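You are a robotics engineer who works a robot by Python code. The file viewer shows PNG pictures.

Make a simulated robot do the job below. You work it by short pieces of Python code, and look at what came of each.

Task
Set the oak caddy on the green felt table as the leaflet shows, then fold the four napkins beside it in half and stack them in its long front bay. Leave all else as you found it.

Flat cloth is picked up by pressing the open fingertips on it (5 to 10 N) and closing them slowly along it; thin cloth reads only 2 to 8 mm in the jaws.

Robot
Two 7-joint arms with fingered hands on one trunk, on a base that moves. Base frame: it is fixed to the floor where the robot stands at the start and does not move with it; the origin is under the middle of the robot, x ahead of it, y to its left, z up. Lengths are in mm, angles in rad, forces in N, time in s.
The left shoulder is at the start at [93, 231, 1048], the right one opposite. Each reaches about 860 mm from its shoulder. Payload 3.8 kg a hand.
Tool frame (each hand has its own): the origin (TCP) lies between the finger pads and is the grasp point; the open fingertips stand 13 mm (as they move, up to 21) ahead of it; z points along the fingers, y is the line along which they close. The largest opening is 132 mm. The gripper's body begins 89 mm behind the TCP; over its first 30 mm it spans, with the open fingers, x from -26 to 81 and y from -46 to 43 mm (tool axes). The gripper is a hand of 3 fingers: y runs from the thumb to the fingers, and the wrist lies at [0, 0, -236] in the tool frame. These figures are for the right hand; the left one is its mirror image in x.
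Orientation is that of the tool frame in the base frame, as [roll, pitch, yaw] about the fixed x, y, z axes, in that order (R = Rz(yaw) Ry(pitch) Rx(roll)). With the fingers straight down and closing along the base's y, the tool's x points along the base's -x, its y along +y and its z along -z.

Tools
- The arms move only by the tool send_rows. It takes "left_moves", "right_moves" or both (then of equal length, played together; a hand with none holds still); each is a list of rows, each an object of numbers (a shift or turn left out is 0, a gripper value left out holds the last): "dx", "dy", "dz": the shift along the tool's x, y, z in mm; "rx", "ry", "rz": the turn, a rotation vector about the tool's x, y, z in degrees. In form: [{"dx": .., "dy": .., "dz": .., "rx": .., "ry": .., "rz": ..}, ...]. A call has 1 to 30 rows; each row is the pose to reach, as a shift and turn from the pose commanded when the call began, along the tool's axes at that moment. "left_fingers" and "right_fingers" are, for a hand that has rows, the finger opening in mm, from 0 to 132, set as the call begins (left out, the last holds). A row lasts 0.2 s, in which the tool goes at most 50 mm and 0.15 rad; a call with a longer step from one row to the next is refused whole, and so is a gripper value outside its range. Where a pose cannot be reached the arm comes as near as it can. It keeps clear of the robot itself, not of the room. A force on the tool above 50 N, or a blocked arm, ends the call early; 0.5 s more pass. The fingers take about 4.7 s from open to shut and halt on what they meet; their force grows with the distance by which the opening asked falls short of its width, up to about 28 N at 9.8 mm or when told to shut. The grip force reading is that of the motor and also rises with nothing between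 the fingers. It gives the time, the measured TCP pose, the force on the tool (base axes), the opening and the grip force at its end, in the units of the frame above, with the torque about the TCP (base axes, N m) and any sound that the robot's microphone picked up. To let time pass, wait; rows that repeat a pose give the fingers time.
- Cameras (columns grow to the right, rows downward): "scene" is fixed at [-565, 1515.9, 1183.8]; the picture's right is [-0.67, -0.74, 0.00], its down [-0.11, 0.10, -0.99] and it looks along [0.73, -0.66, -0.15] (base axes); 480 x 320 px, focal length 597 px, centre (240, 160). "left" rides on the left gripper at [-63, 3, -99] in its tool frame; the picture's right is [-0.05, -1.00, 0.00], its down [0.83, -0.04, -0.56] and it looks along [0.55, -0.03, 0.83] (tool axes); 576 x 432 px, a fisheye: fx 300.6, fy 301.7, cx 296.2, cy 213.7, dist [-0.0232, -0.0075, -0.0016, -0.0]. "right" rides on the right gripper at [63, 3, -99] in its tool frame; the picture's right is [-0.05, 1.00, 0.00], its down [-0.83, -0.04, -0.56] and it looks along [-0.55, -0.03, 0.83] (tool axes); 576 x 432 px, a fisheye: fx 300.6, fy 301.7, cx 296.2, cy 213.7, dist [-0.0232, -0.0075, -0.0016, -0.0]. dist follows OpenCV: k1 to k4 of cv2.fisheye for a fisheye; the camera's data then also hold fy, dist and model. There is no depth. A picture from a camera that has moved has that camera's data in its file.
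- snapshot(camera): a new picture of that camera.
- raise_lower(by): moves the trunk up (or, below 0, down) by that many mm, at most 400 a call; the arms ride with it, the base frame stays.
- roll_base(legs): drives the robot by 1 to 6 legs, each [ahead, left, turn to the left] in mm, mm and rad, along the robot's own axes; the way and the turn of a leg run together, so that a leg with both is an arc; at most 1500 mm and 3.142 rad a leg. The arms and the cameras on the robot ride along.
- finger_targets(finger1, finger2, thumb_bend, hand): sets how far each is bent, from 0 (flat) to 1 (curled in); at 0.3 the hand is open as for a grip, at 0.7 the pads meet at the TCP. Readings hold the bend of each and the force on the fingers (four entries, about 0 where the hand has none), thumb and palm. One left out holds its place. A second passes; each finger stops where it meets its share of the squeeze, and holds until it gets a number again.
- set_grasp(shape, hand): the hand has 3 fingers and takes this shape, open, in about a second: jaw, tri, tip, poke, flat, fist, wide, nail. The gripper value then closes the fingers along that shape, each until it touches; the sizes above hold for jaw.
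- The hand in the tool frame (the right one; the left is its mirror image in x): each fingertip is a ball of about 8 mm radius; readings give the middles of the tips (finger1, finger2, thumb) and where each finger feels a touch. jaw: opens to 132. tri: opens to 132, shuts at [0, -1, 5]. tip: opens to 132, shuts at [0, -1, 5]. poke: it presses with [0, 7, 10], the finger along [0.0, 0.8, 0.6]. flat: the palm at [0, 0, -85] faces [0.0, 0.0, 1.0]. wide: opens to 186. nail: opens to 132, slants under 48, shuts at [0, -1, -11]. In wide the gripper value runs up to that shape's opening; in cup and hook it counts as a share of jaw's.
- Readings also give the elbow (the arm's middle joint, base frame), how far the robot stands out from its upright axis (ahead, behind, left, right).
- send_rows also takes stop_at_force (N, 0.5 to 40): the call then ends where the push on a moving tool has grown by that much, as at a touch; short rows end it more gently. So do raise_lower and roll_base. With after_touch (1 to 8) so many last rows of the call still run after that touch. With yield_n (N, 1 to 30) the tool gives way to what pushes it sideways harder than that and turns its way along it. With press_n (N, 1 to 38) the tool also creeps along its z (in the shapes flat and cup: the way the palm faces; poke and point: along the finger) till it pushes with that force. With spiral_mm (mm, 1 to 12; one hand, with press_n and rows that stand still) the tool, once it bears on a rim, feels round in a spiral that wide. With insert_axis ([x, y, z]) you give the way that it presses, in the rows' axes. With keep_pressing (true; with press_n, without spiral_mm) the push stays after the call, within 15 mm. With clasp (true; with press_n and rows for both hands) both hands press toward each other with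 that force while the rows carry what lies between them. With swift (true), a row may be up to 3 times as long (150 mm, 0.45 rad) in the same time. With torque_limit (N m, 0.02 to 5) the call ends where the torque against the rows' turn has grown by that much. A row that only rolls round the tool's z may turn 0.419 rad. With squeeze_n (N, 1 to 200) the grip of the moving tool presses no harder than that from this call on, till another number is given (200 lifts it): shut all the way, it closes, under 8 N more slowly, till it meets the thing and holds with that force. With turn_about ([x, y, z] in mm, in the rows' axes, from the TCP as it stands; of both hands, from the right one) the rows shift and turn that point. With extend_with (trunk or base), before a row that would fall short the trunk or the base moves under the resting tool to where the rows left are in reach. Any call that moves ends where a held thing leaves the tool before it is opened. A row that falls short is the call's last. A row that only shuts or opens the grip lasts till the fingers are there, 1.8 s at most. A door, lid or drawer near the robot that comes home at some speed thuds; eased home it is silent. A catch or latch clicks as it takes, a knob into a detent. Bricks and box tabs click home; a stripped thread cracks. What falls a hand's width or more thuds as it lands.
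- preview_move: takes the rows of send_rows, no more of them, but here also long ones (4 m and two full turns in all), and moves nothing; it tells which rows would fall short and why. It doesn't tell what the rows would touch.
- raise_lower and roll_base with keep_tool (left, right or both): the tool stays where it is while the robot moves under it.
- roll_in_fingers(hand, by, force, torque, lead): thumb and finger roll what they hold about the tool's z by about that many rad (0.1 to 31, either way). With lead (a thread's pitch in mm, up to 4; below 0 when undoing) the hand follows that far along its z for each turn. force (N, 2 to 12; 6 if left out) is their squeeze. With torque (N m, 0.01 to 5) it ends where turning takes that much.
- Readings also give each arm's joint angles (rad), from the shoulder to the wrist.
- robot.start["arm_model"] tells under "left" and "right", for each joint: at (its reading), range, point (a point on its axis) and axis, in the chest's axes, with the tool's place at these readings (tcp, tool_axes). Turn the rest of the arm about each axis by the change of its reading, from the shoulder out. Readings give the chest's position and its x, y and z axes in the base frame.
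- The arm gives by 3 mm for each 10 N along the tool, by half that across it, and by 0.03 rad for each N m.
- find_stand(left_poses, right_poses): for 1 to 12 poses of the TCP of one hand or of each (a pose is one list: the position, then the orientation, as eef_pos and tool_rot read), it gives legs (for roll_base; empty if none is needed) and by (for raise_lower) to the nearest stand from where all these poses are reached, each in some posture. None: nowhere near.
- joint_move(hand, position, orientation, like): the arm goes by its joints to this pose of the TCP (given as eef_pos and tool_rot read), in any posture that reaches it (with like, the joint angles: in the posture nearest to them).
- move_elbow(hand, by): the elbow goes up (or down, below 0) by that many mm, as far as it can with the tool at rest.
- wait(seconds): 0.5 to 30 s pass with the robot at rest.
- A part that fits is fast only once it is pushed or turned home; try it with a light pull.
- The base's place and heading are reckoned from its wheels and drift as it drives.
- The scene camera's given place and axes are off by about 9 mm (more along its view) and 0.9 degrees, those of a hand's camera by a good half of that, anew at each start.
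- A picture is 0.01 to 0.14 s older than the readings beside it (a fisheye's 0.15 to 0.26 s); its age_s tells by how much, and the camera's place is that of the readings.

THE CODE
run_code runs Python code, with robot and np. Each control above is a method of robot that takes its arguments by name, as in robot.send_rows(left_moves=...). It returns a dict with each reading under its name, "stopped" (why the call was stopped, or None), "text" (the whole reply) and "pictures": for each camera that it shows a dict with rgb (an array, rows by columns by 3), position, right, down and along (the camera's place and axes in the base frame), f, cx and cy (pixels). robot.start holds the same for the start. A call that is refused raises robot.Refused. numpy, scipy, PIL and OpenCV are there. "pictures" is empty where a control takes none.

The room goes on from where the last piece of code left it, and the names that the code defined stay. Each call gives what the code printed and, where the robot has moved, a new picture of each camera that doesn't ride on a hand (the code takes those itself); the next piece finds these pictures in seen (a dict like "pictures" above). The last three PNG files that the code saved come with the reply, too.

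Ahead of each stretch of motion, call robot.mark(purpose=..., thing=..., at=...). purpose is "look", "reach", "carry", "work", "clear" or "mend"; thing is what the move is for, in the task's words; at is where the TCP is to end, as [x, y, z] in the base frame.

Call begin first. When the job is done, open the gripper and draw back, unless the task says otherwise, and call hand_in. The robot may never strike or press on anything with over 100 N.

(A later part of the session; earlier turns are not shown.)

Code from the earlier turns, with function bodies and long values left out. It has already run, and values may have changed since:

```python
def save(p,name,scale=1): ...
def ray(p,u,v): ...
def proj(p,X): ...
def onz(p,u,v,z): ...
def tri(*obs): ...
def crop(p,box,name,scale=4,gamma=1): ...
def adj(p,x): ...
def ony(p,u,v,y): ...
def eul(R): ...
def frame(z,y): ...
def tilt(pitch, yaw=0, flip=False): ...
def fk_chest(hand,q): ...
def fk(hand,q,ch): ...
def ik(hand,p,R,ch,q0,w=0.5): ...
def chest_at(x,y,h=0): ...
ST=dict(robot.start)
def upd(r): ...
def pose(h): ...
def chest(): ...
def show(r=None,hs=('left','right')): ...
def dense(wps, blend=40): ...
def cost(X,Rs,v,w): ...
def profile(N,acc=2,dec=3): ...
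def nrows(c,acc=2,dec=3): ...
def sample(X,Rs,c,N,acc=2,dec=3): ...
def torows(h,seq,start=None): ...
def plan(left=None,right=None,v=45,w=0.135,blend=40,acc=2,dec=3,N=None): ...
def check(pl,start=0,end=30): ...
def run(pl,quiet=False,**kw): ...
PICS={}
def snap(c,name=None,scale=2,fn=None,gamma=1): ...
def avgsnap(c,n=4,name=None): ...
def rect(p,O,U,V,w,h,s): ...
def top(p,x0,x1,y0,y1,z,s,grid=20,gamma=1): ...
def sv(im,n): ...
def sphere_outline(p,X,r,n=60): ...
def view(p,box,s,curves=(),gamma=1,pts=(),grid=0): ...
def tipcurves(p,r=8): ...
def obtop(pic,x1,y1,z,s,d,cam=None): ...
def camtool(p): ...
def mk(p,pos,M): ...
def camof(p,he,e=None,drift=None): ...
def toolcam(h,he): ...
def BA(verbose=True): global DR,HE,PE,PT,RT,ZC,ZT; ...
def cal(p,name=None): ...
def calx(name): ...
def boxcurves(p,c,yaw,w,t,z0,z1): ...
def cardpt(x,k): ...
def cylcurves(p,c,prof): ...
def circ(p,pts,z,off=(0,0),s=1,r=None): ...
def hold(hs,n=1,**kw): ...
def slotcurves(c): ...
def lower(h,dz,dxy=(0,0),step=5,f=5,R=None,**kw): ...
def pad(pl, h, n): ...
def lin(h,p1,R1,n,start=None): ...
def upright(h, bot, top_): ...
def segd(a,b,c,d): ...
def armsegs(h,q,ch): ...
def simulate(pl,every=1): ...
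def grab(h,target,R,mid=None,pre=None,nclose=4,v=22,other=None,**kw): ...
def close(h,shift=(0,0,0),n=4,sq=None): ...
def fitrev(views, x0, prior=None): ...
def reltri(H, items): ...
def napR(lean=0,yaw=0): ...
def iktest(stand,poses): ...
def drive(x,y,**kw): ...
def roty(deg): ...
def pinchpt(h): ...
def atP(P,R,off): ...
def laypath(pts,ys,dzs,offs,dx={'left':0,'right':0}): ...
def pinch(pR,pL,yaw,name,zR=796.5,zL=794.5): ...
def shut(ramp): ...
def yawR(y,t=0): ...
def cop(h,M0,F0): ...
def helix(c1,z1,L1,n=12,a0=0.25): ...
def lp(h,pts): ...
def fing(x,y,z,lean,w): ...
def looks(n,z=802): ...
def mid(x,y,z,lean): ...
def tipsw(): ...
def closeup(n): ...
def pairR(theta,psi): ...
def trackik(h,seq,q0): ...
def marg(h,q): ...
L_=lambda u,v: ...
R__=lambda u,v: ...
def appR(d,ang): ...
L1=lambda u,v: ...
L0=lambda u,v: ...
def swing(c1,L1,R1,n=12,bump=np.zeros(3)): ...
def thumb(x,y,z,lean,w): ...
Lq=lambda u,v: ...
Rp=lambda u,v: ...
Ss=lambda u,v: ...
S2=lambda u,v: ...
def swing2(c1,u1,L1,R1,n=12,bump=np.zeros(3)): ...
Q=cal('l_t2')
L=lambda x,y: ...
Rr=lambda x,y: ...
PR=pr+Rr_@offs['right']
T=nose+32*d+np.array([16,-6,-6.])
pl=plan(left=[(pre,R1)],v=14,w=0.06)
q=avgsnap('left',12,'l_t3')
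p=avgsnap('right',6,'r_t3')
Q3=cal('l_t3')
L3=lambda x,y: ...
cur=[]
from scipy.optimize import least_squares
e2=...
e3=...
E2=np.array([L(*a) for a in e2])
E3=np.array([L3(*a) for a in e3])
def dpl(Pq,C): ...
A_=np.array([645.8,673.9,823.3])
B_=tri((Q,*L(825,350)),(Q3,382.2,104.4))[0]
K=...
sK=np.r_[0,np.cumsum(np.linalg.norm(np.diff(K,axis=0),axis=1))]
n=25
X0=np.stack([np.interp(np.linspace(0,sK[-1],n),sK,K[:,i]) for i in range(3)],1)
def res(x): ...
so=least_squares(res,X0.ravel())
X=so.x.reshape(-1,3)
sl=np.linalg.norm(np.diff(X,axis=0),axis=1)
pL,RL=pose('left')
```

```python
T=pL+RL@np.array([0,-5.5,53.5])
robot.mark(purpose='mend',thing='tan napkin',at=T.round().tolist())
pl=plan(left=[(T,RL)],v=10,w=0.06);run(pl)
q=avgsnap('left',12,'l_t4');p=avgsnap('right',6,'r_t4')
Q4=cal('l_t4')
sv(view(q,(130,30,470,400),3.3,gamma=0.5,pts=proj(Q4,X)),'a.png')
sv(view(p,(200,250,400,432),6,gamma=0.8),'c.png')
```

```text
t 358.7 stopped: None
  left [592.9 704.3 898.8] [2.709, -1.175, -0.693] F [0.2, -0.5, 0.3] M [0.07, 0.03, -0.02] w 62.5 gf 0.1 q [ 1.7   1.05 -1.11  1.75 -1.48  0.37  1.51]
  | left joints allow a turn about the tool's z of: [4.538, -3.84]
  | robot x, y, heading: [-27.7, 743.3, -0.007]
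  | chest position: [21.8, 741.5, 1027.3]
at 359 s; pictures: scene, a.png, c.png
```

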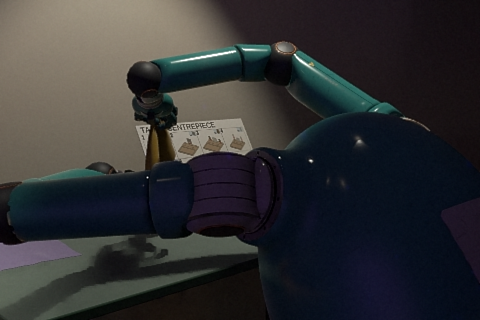

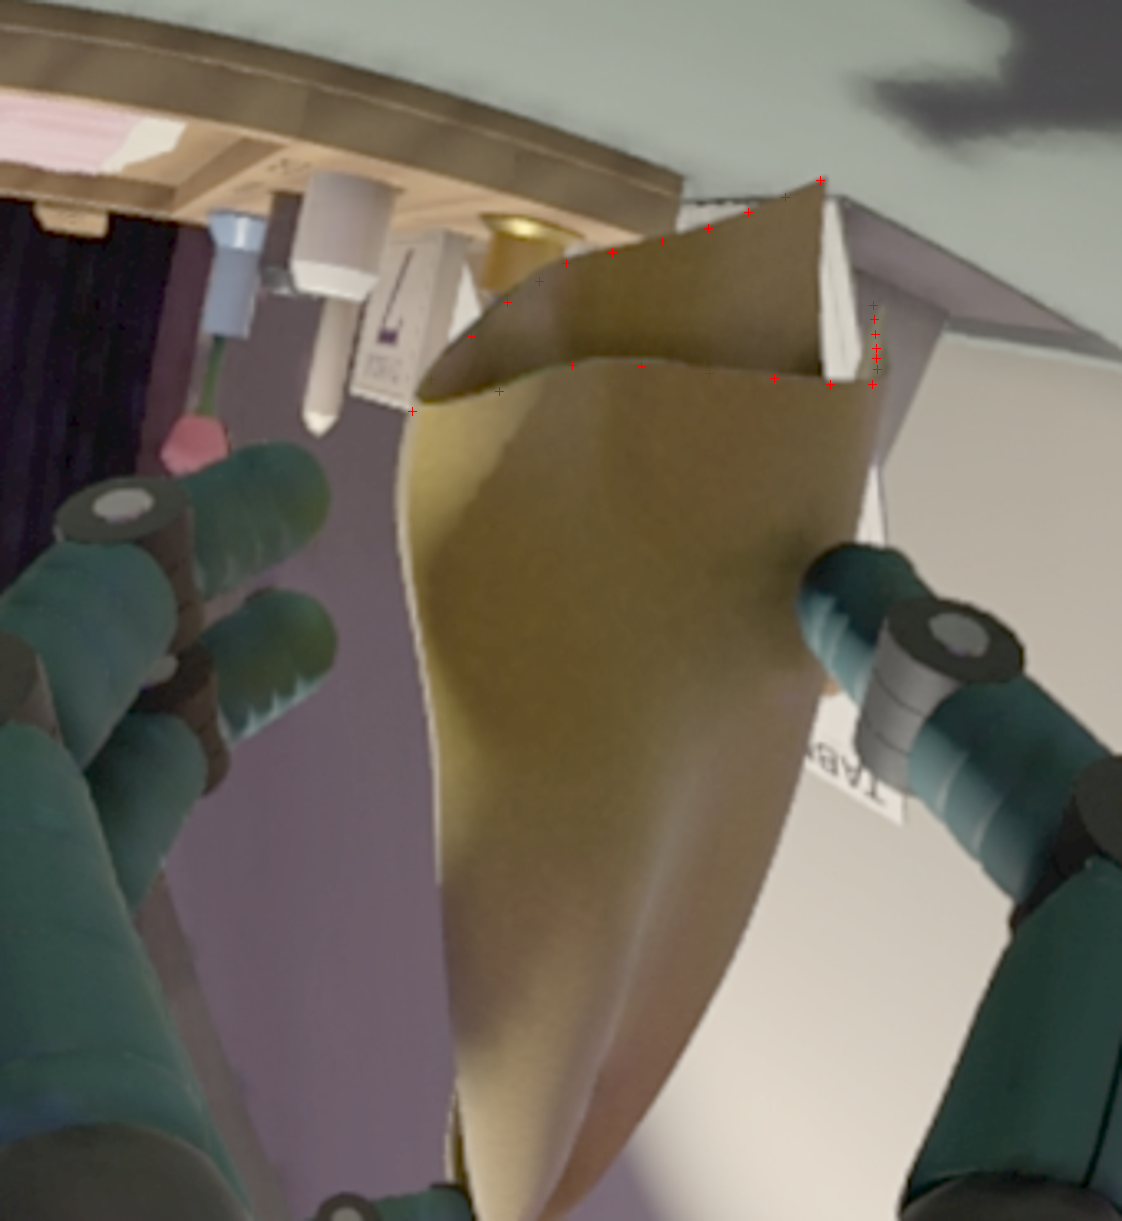

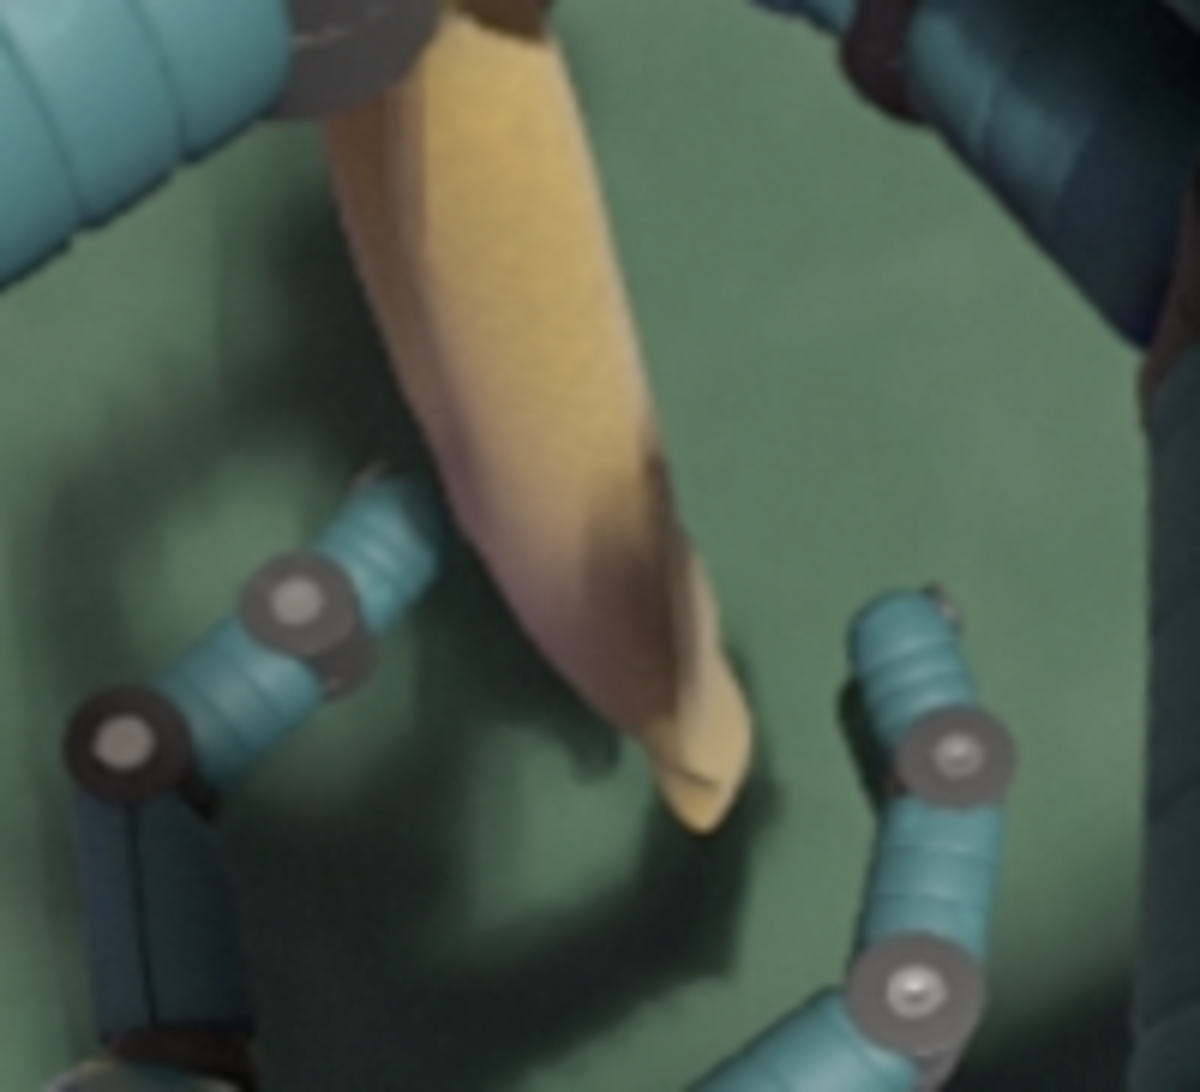

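```python
robot.mark(purpose='mend',thing='tan napkin',at=T.round().tolist())
rows=[dict(dy=-1.5,dz=-2.5),dict(dy=-3.,dz=-5.)]+[dict(dy=-3.,dz=-5.)]*13
r=upd(robot.send_rows(left_moves=rows,left_fingers=0,squeeze_n=22));show(r)
print(ST['left_fingertips'],ST['left_finger forces'])
q=avgsnap('left',12,'l_t5');p=avgsnap('right',6,'r_t5')
sv(view(q,(130,30,470,400),3.3,gamma=0.5),'a.png')
sv(view(p,(200,250,400,432),6,gamma=0.8),'c.png')
```

```text
t 362.2 stopped: None
  left [593.8 710.  900.4] [2.709, -1.175, -0.693] F [0.0, -0.5, 0.7] M [0.08, 0.01, 0.01] w 0.0 gf 22.2 q [ 1.69  1.06 -1.09  1.75 -1.45  0.38  1.49]
  right [ 625.1  666.3 1079.7] [-3.135, -1.117, -0.774] F [-0.2, 0.2, -0.6] M [-0.02, -0.04, 0.0] w 5.3 gf 22.5 q [ 2.67  0.53 -1.78  1.31  1.19 -1.84 -2.82]
  | left joints allow a turn about the tool's z of: [4.363, -3.84]
  | robot x, y, heading: [-27.7, 743.3, -0.007]
  | chest position: [21.8, 741.5, 1027.3]
[[-12.2, 6.7, 6.9], [12.8, 6.7, 5.8], [-0.4, -8.1, 6.2]] [0.0, 0.1, 0.0, 0.0, 0.1, 0.0]
at 363 s; pictures: scene, a.png, c.png
```

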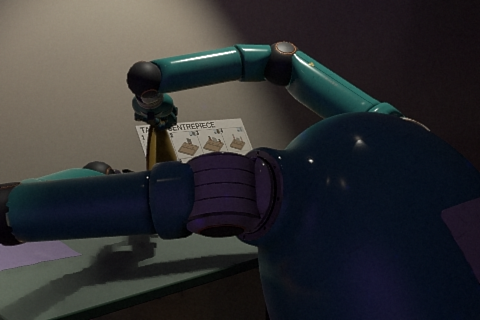

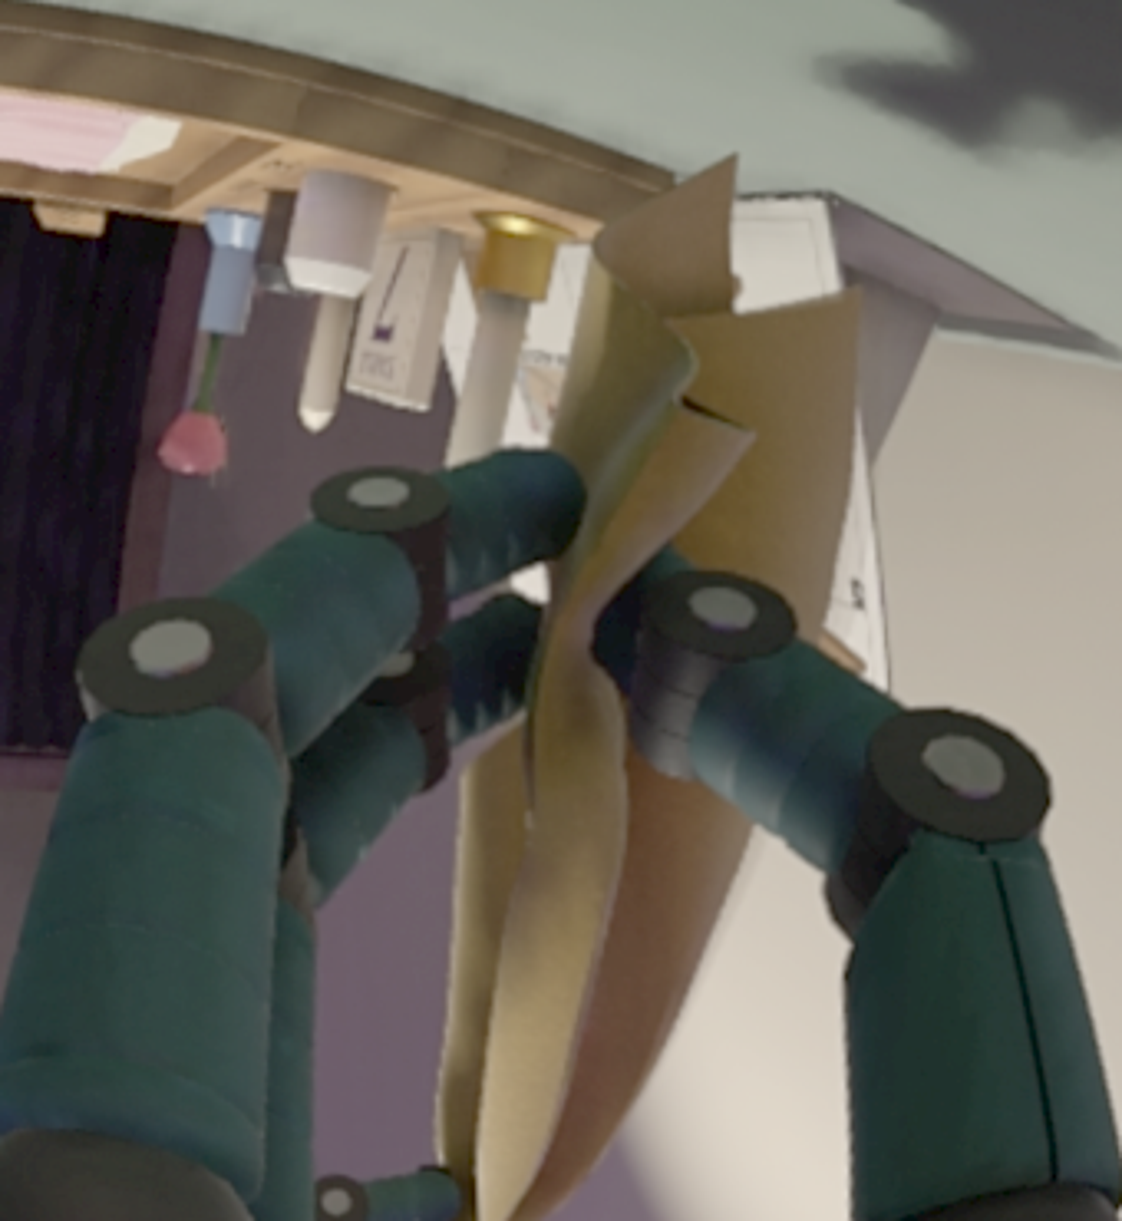

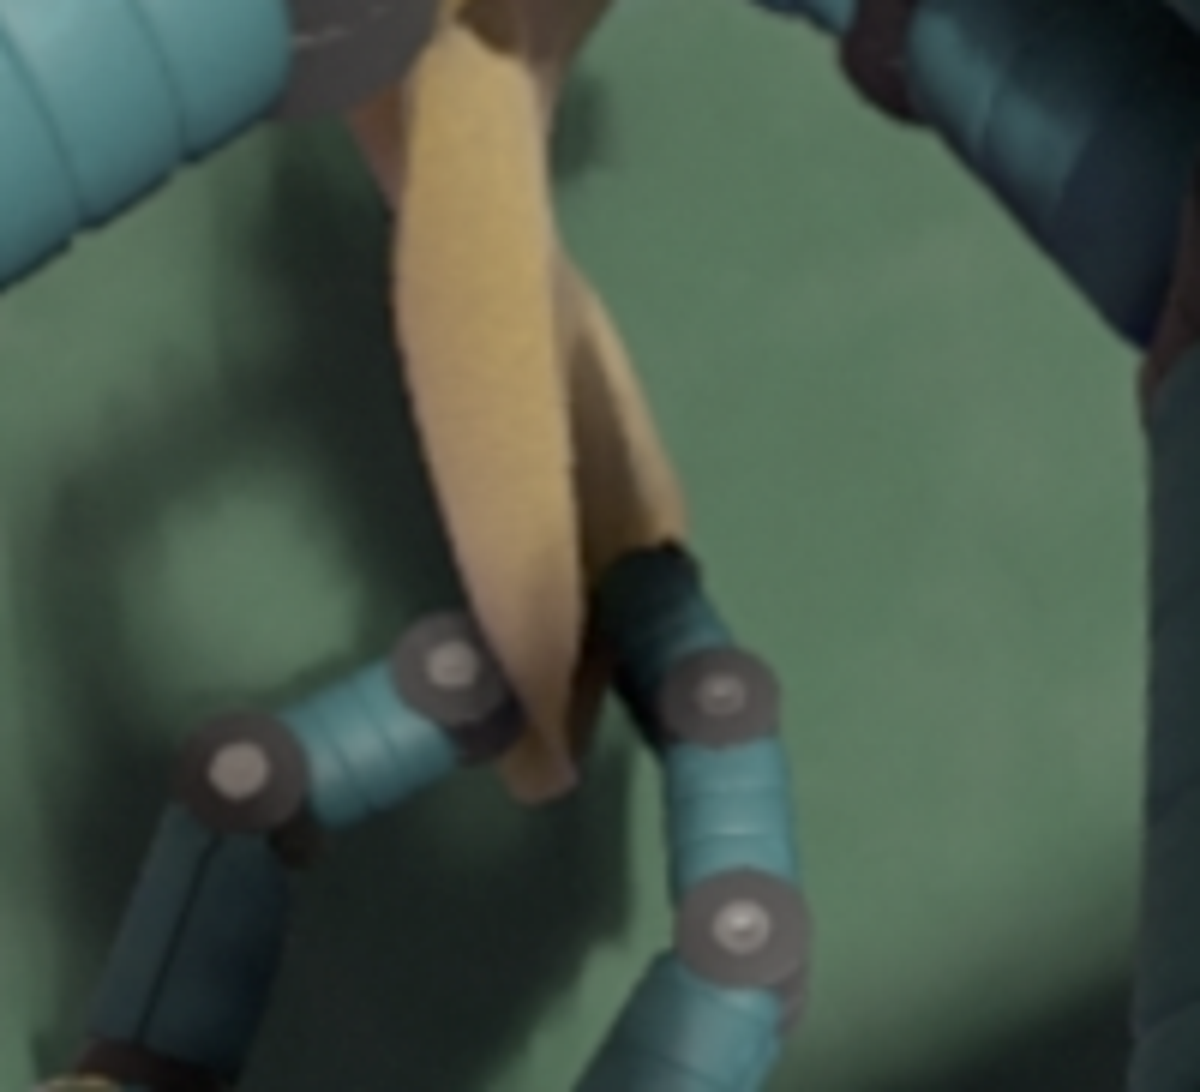

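```python
offs={h:np.array([0,pinchpt(h)[1],4.0]) for h in('left','right')}
P={h:pose(h)[0]+pose(h)[1]@offs[h] for h in offs}
L0=np.linalg.norm(P['left']-P['right']);print(P,L0)
bx,by,bh=ST['robot x, y, heading']
W=swing((bx+550,by-6,940),L0+2,napR(6),bump=np.array([15,0,10.]))
pl=plan(left=W['left'],right=W['right'],v=22,w=0.1,blend=8)
print(len(pl['left']))
Ls=[np.linalg.norm((a[0]+a[1]@offs['left'])-(b[0]+b[1]@offs['right'])) for a,b in zip(pl['left'],pl['right'])];print(np.round(Ls,1))
check(pl)
```

```text
{'left': array([595.92, 706.89, 898.89]), 'right': array([ 626.72,  662.8 , 1077.94])} 186.9570312651032
16
[186.8 186.8 187.  187.1 187.3 187.4 187.6 187.7 187.9 188.1 188.2 188.3 188.5 188.6 188.7 189. ]
rows 16 preview: every row is in reach
left fingertips at the last pose, as now bent (base frame): [[516.0, 843.0, 937.0], [516.0, 819.0, 937.0], [529.0, 831.0, 939.0]]
right fingertips at the last pose, as now bent (base frame): [[516.0, 631.0, 939.0], [517.0, 655.0, 940.0], [529.0, 643.0, 944.0]]
at 363 s; pictures: scene
```

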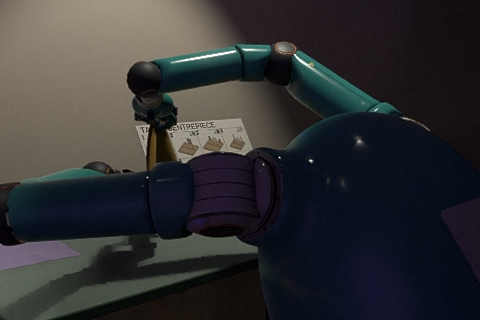

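```python
robot.mark(purpose='carry',thing='tan napkin',at=[523,737,944])
run(pl);tipsw()
s=avgsnap('scene',8,'s_t6');q=avgsnap('left',6,'l_t6');p=avgsnap('right',6,'r_t6')
sv(view(s,(90,170,260,280),7,gamma=0.6),'a.png');sv(np.hstack([view(q,(180,40,420,420),3,gamma=0.55),view(p,(170,40,410,420),3,gamma=0.55)]),'b.png')
```

```text
t 367.0 stopped: None
  left [521.6 831.4 944.1] [-3.037, 0.002, -1.566] F [-0.5, -3.0, -0.1] M [0.04, -0.11, 0.0] w 0.0 gf 21.6 q [ 2.3   0.98 -1.33  1.61 -1.37  1.65  1.16]
  right [522.4 643.6 944.7] [-3.04, 0.0, -1.571] F [-0.4, 3.4, 0.4] M [-0.05, -0.05, 0.02] w 5.3 gf 22.6 q [ 2.33  0.99 -1.4   1.61  1.8  -1.62 -2.01]
  | left joints allow a turn about the tool's z of: [4.189, -1.92]
  | right joints allow a turn about the tool's z of: [5.236, -0.873]
  | robot x, y, heading: [-27.7, 743.3, -0.007]
  | chest position: [21.7, 741.4, 1028.3]
left [[517.0, 843.5, 938.5], [516.7, 819.0, 936.2], [528.1, 831.0, 939.6]] [0.0, 0.1, 0.0, 0.1, 0.1, 0.1]
right [[515.5, 632.6, 939.6], [516.4, 655.5, 941.6], [527.3, 644.2, 943.8]] [0.1, 0.1, 0.1, 0.0, 0.1, 0.2]
at 371 s; pictures: scene, a.png, b.png
```

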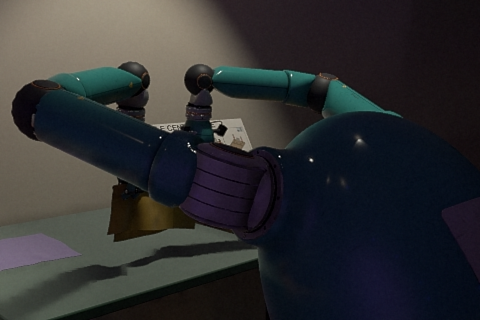

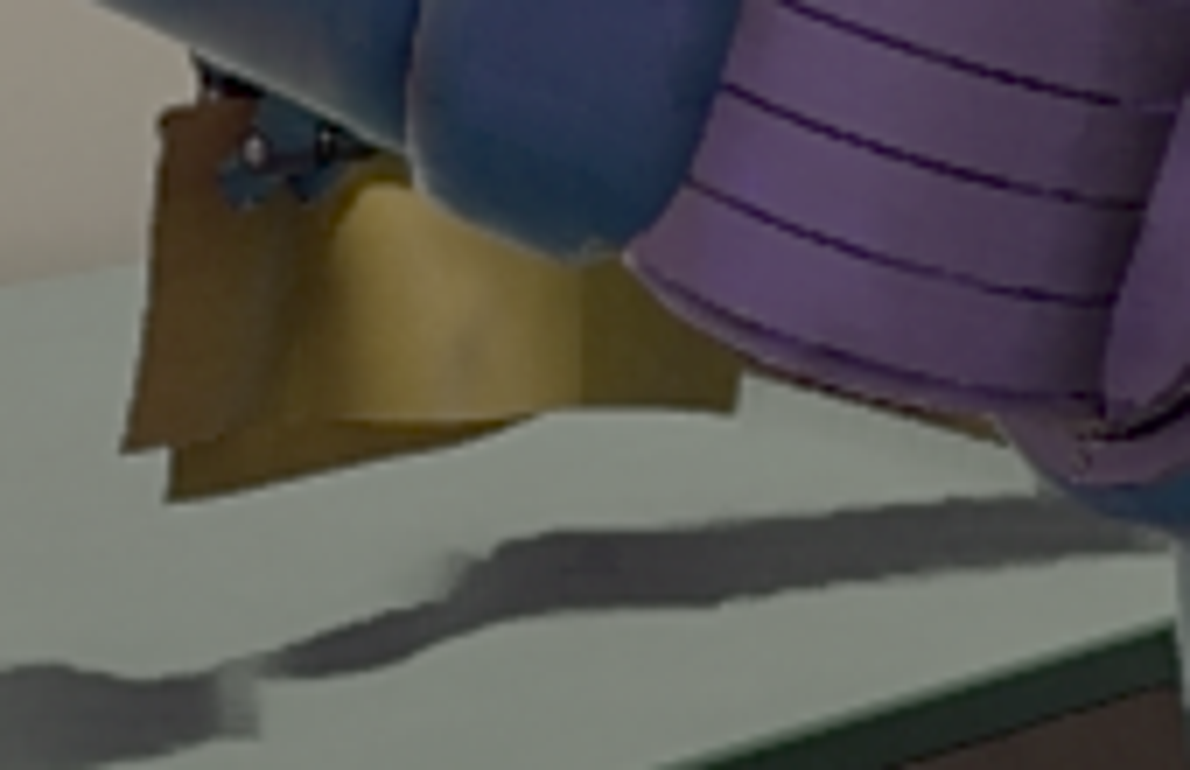

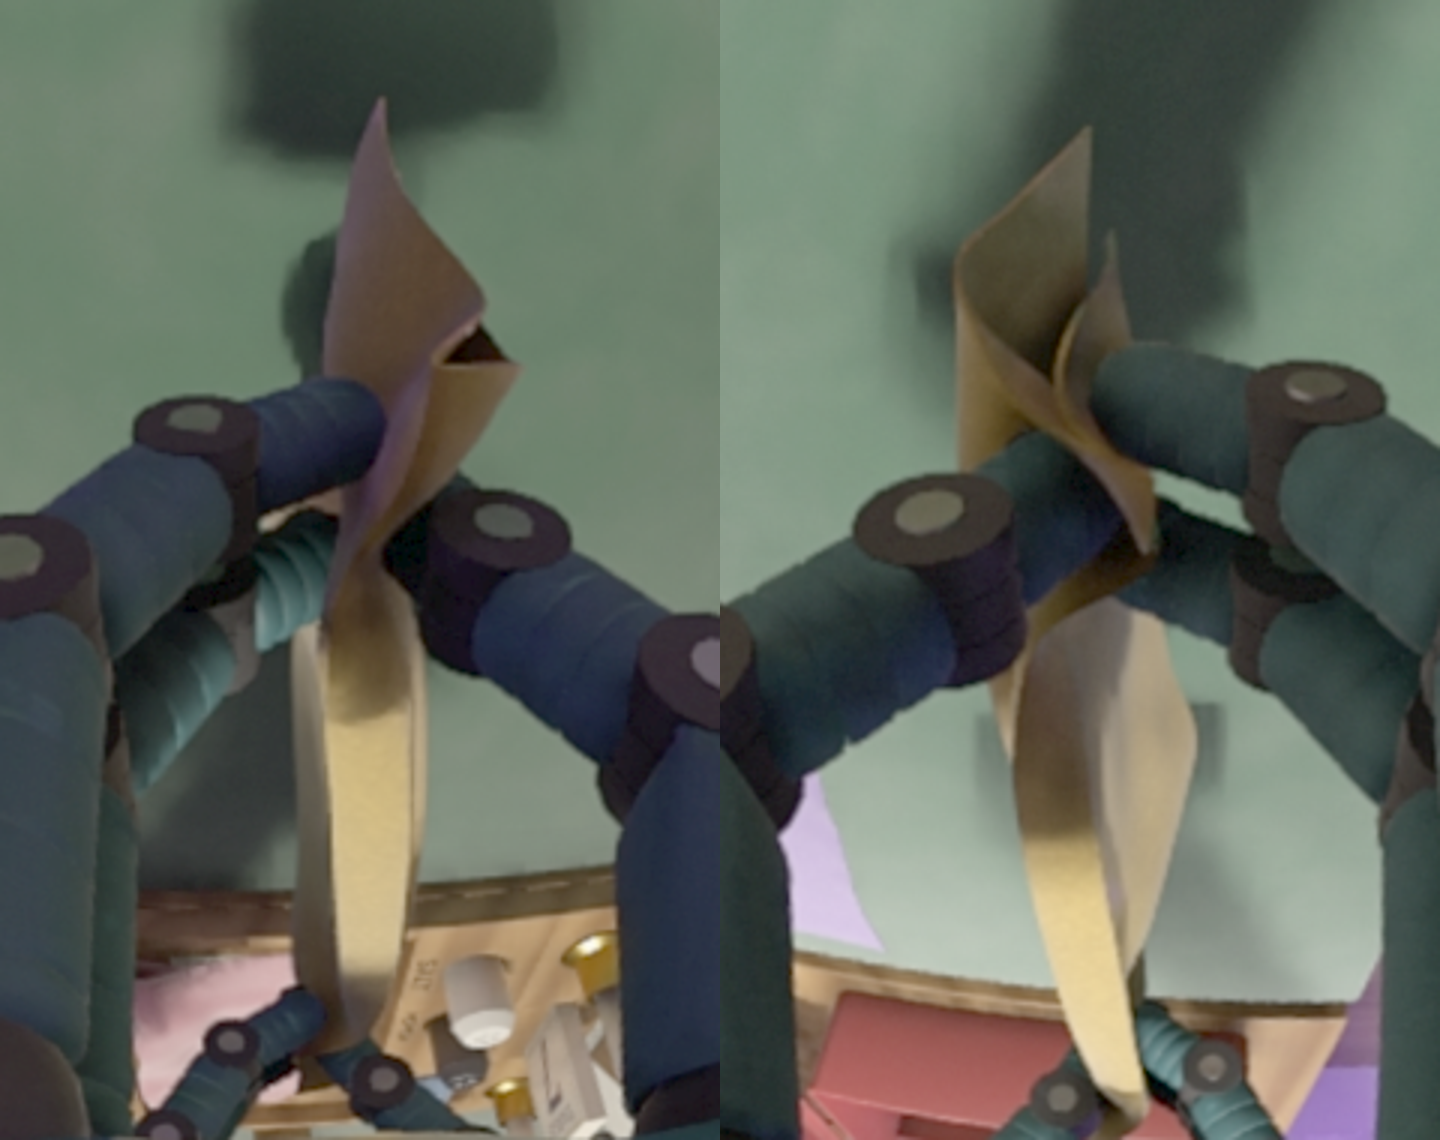

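```python
robot.mark(purpose='carry',thing='tan napkin',at=[545,305,944])
pl_,Rl=pose('left');pr_,Rr2=pose('right')
pl=plan(left=[(pl_+[0,-2,0],Rl)],right=[(pr_+[0,2,0],Rr2)],N=2);run(pl)
drive(-4,303);tipsw()
s=avgsnap('scene',8,'s_t7');q=avgsnap('left',6,'l_t7');p=avgsnap('right',6,'r_t7')
sv(view(s,(205,150,385,260),7,gamma=0.6),'a.png');sv(np.hstack([view(q,(0,0,576,432),1.5,gamma=0.6),view(p,(0,0,576,432),1.5,gamma=0.6)]),'b.png')
sv(np.hstack([top(cal(q),380,680,260,520,812.3,2.6,grid=20,gamma=0.6),top(cal(p),380,680,110,370,812.3,2.6,grid=20,gamma=0.6)]),'c.png')
```

```text
t 372.1 stopped: None
  left [521.6 829.5 944.3] [-3.039, 0.002, -1.566] F [-0.6, -1.5, 0.2] M [0.01, -0.11, 0.0] w 0.0 gf 21.7 q [ 2.3   0.97 -1.33  1.61 -1.37  1.65  1.17]
  right [522.9 644.8 944.7] [-3.04, -0.003, -1.569] F [-0.3, 1.5, 0.5] M [0.0, -0.05, 0.03] w 5.3 gf 21.9 q [ 2.33  0.99 -1.4   1.6   1.8  -1.62 -2.01]
  | left joints allow a turn about the tool's z of: [4.189, -1.92]
  | right joints allow a turn about the tool's z of: [5.236, -0.873]
  | robot x, y, heading: [-27.7, 743.3, -0.007]
  | chest position: [21.7, 741.5, 1028.3]
t 376.8 stopped: None
  left [546.5 382.8 943.9] [-3.039, 0.0, -1.567] F [-0.5, -1.3, 0.4] M [0.02, -0.09, 0.0] w 0.0 gf 22.0 q [ 2.3   0.97 -1.33  1.61 -1.37  1.65  1.17]
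  right [548.8 198.7 944.6] [-3.039, -0.005, -1.571] F [-0.5, 1.7, 0.1] M [-0.07, -0.08, 0.0] w 5.3 gf 21.8 q [ 2.33  0.99 -1.4   1.6   1.8  -1.62 -2.01]
  | robot x, y, heading: [-4.0, 295.1, -0.008]
  | chest position: [47.3, 295.6, 1028.4]
left [[541.9, 394.9, 938.3], [541.5, 370.4, 936.0], [553.0, 382.4, 939.3]] [0.0, 0.0, 0.0, 0.0, 0.0, 0.1]
right [[541.9, 187.7, 939.5], [542.8, 210.6, 941.4], [553.7, 199.3, 943.7]] [0.0, 0.1, 0.0, 0.1, 0.0, 0.0]
at 377 s; pictures: scene, a.png, b.png, c.png
```

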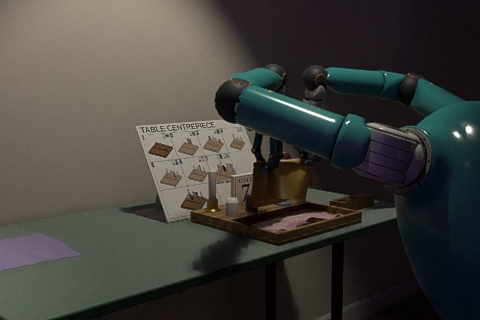

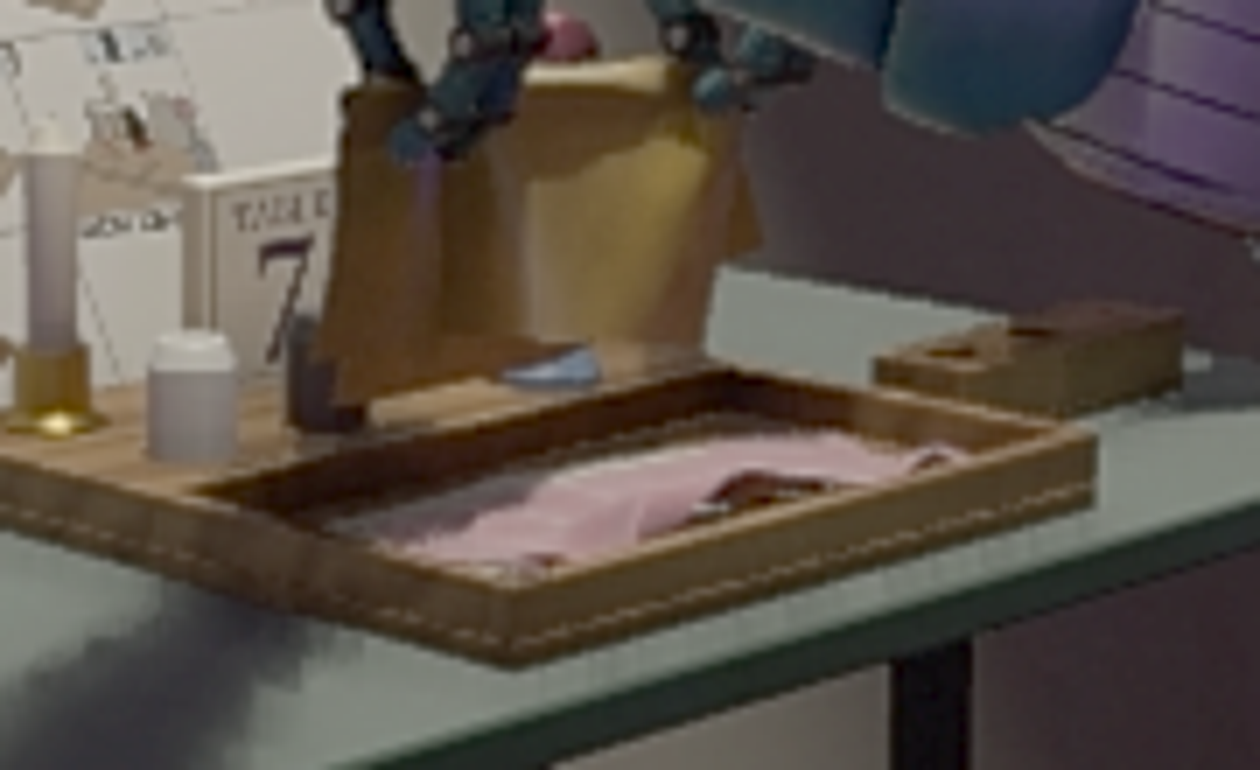

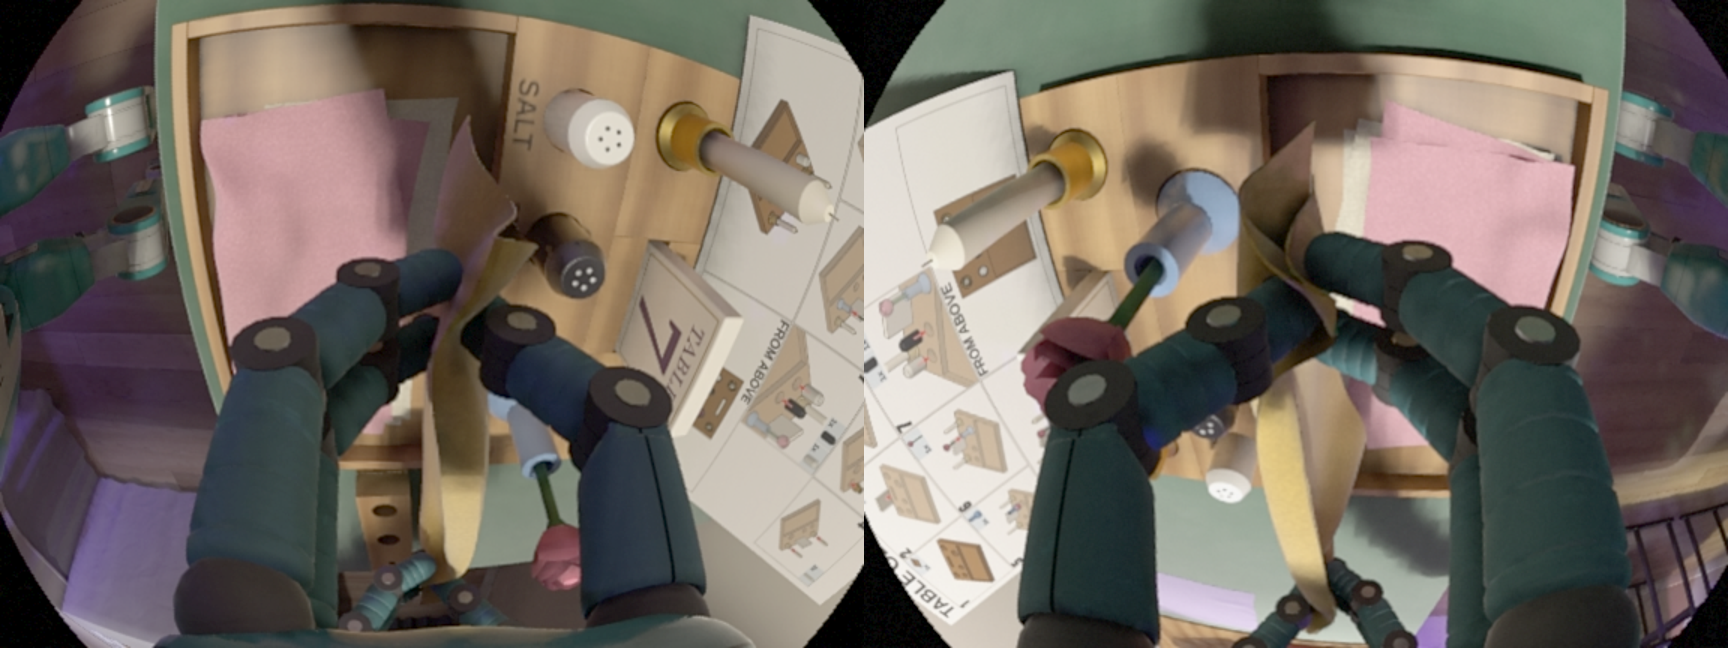

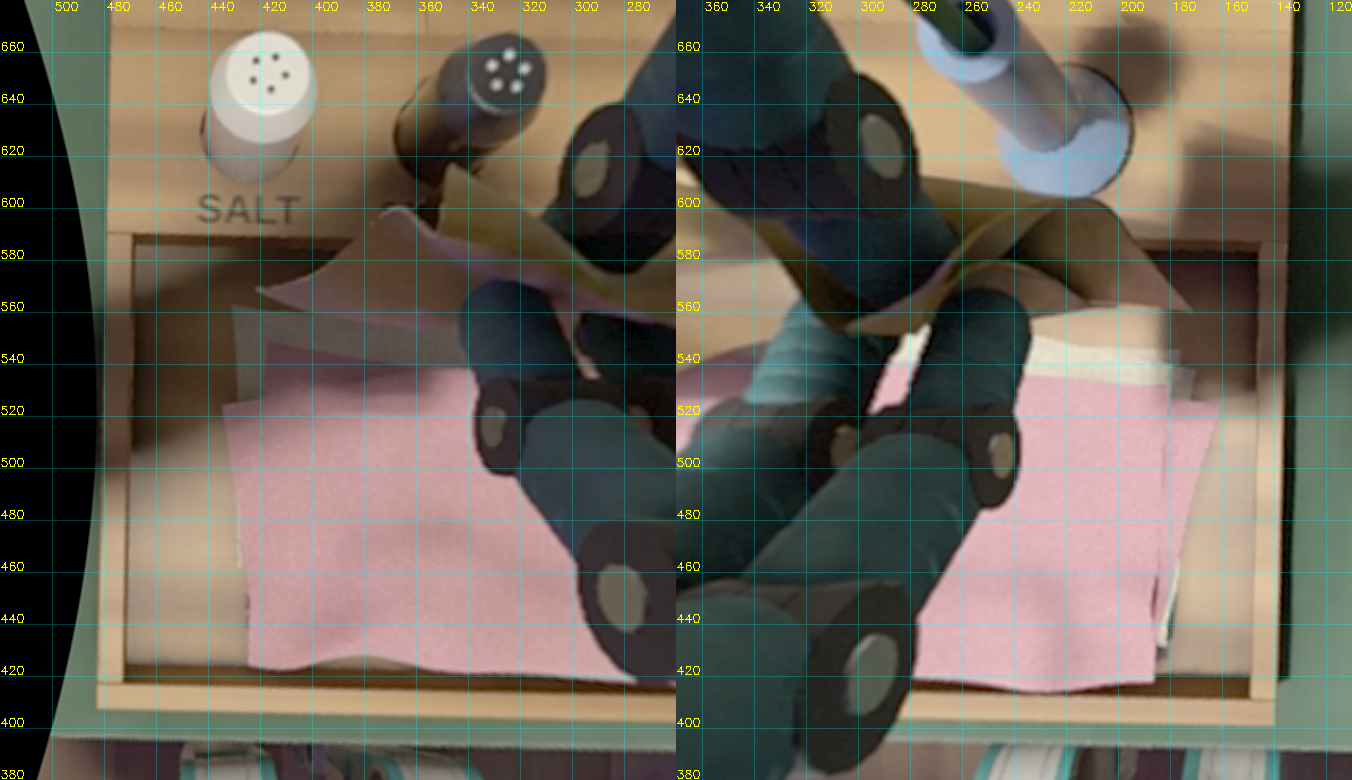

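```python
S7=camof(PICS['s_t7'],HE['scene'],None,DR);Q7=cal('l_t7');P7=cal('r_t7')
sv(np.hstack([view(PICS['l_t7'],(240,50,380,220),5.5,gamma=0.55),view(PICS['r_t7'],(220,50,360,220),5.5,gamma=0.55)]),'b.png')
cur=[]
for i,(u,v) in enumerate([(299.5,81),(301,135)]):
    o,d_=ray(P7,u,v);Xs=np.array([o+d_*(z-o[2])/d_[2] for z in (800,820,840,860,880,900)]);print(Xs.round(0).tolist());cur.append((proj(S7,Xs),i))
o,d_=ray(Q7,312.5,77);Xs=np.array([o+d_*(z-o[2])/d_[2] for z in (800,820,840,860,880,900)]);print(Xs.round(0).tolist());cur.append((proj(S7,Xs),2))
tp=[pose(h)[0]+pose(h)[1]@np.array(t) for h in('left','right') for t in ST[h+'_fingertips']]
sv(view(PICS['s_t7'],(235,145,335,230),12,gamma=0.55,curves=cur,pts=proj(S7,np.array(tp))),'a.png')
```

```text
[[562.0, 174.0, 800.0], [560.0, 170.0, 820.0], [558.0, 167.0, 840.0], [556.0, 164.0, 860.0], [553.0, 161.0, 880.0], [551.0, 158.0, 900.0]]
[[563.0, 220.0, 800.0], [561.0, 213.0, 820.0], [558.0, 206.0, 840.0], [556.0, 199.0, 860.0], [554.0, 193.0, 880.0], [552.0, 186.0, 900.0]]
[[571.0, 420.0, 800.0], [568.0, 423.0, 820.0], [564.0, 425.0, 840.0], [561.0, 428.0, 860.0], [558.0, 430.0, 880.0], [554.0, 433.0, 900.0]]
at 377 s; pictures: b.png, a.png
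```

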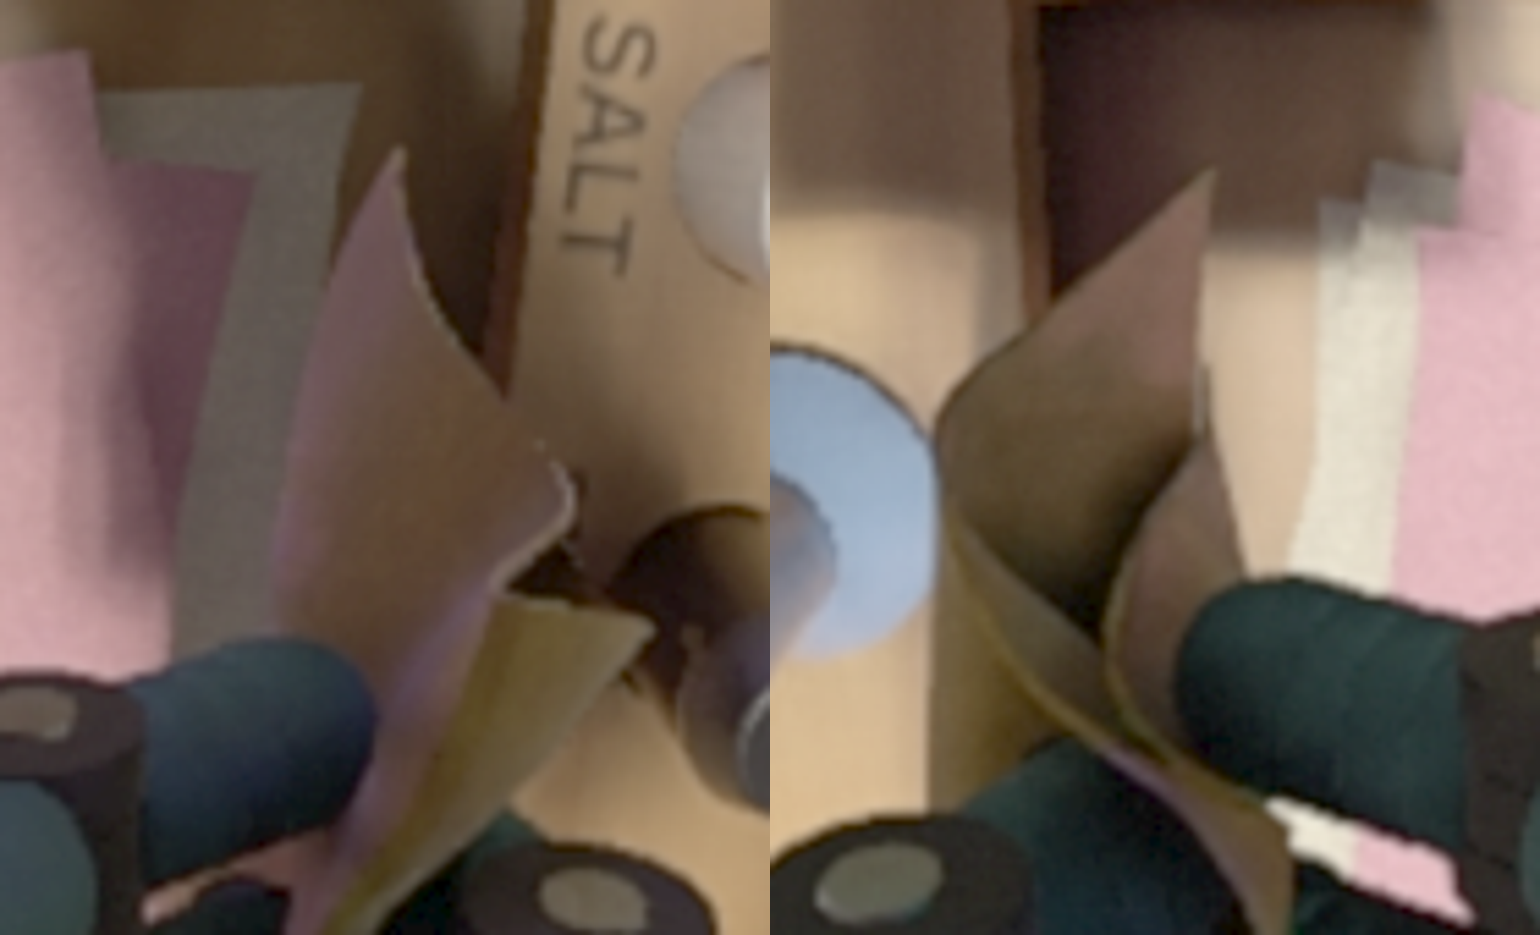

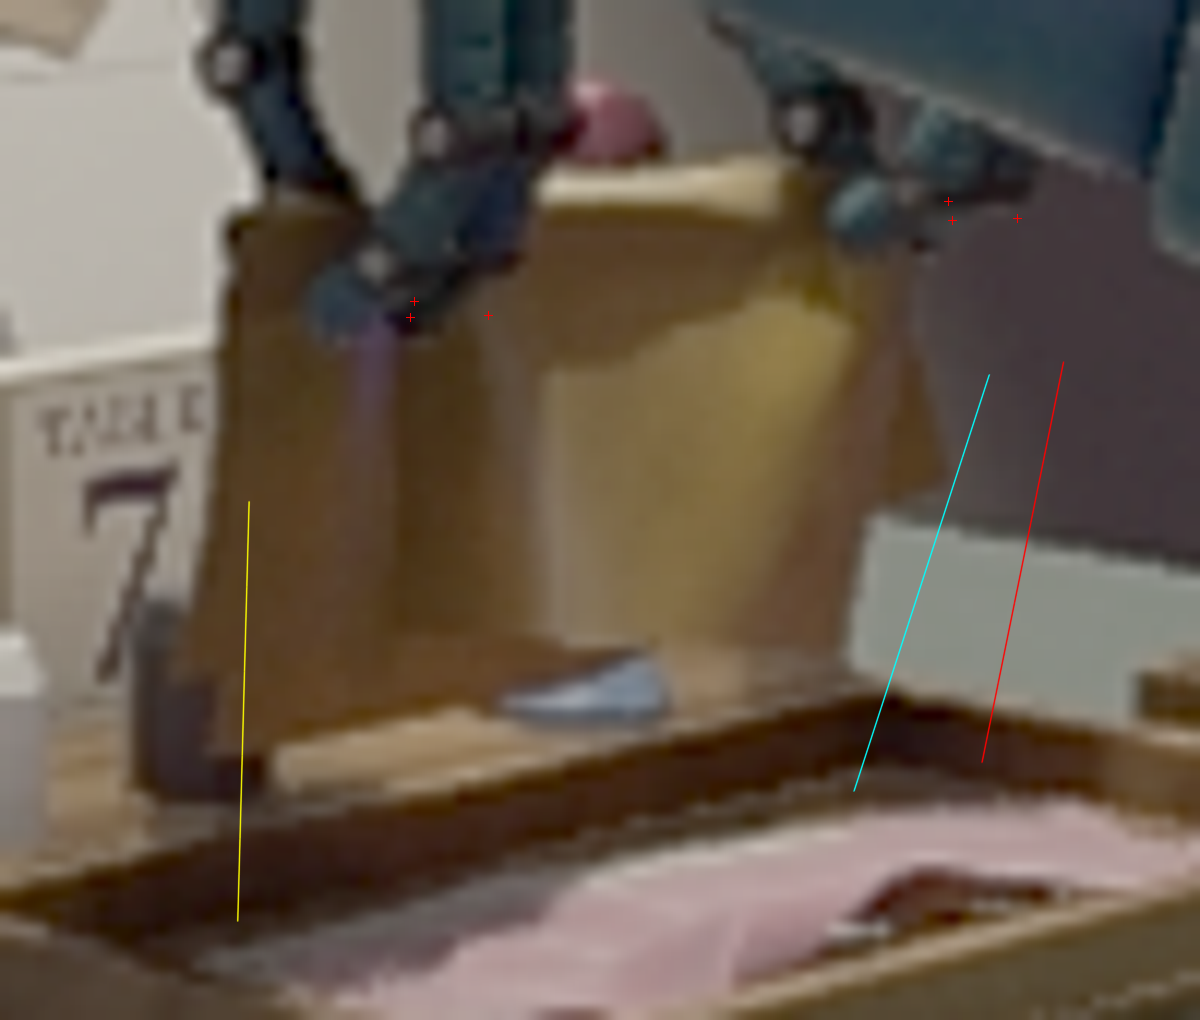

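```python
Wp=np.array([[407.5,483,812.3],[401,145,812.3],[590,470,812.3],[586,151,812.3]])
Ip=np.array([[515,595],[1097,437],[195,493],[730,370]])/7+[205,150]
tipL=pose('left')[0]+pose('left')[1]@np.array(ST['left_fingertips'][0]);tipR=pose('right')[0]+pose('right')[1]@np.array(ST['right_fingertips'][1])
Wp=np.vstack([Wp,tipL,tipR]);Ip=np.vstack([Ip,np.array([[340,303],[860,207]])/12+[235,145]])
def f(x): return np.r_[(proj(camof(PICS['s_t7'],HE['scene'],np.array([0,0,x[3],0,0,0]),np.array(DR)+x[:3]*[1,1,0.001]),Wp)-Ip).ravel(),x*0.02]
so=least_squares(f,np.zeros(4));print(so.x,so.fun.round(1))
DR2=np.array(DR)+so.x[:3]*[1,1,0.001];EZ=np.array([0,0,so.x[3],0,0,0])
S7=camof(PICS['s_t7'],HE['scene'],EZ,DR2)
Sx=lambda x,y:(235+x/12,145+y/12)
print('R far',tri((P7,220+(1213-770)/5.5,50+170/5.5),(S7,*Sx(950,482))))
print('R near',tri((P7,220+(1203-770)/5.5,50+362/5.5),(S7,*Sx(845,672))))
print('L near',tri((Q7,240+400/5.5,50+148/5.5),(S7,*Sx(175,680))))
print('L far on x=563',[ (lambda o,d:o+d*(xx-o[0])/d[0])(*ray(S7,*Sx(215,757))).round(0) for xx in (555,565)])
sv(view(PICS['s_t7'],(285,155,325,210),22,gamma=0.5),'a.png')
```

```text
[ -6.73  -9.05 -34.08  -1.39] [ 0.5 -1.1  0.2 -0.6 -2.  -0.3 -0.4 -0.5  0.4  1.5  1.3  1.1 -0.1 -0.2 -0.7 -0. ]
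R far (array([555.1 , 163.45, 870.18]), [1.4, 1.4])
R near (array([561.53, 196.22, 826.81]), [0.6, 0.6])
L near (array([561.37, 428.01, 860.  ]), [0.4, 0.4])
L far on x=563 [array([555., 423., 843.]), array([565., 412., 840.])]
at 377 s; pictures: a.png
```

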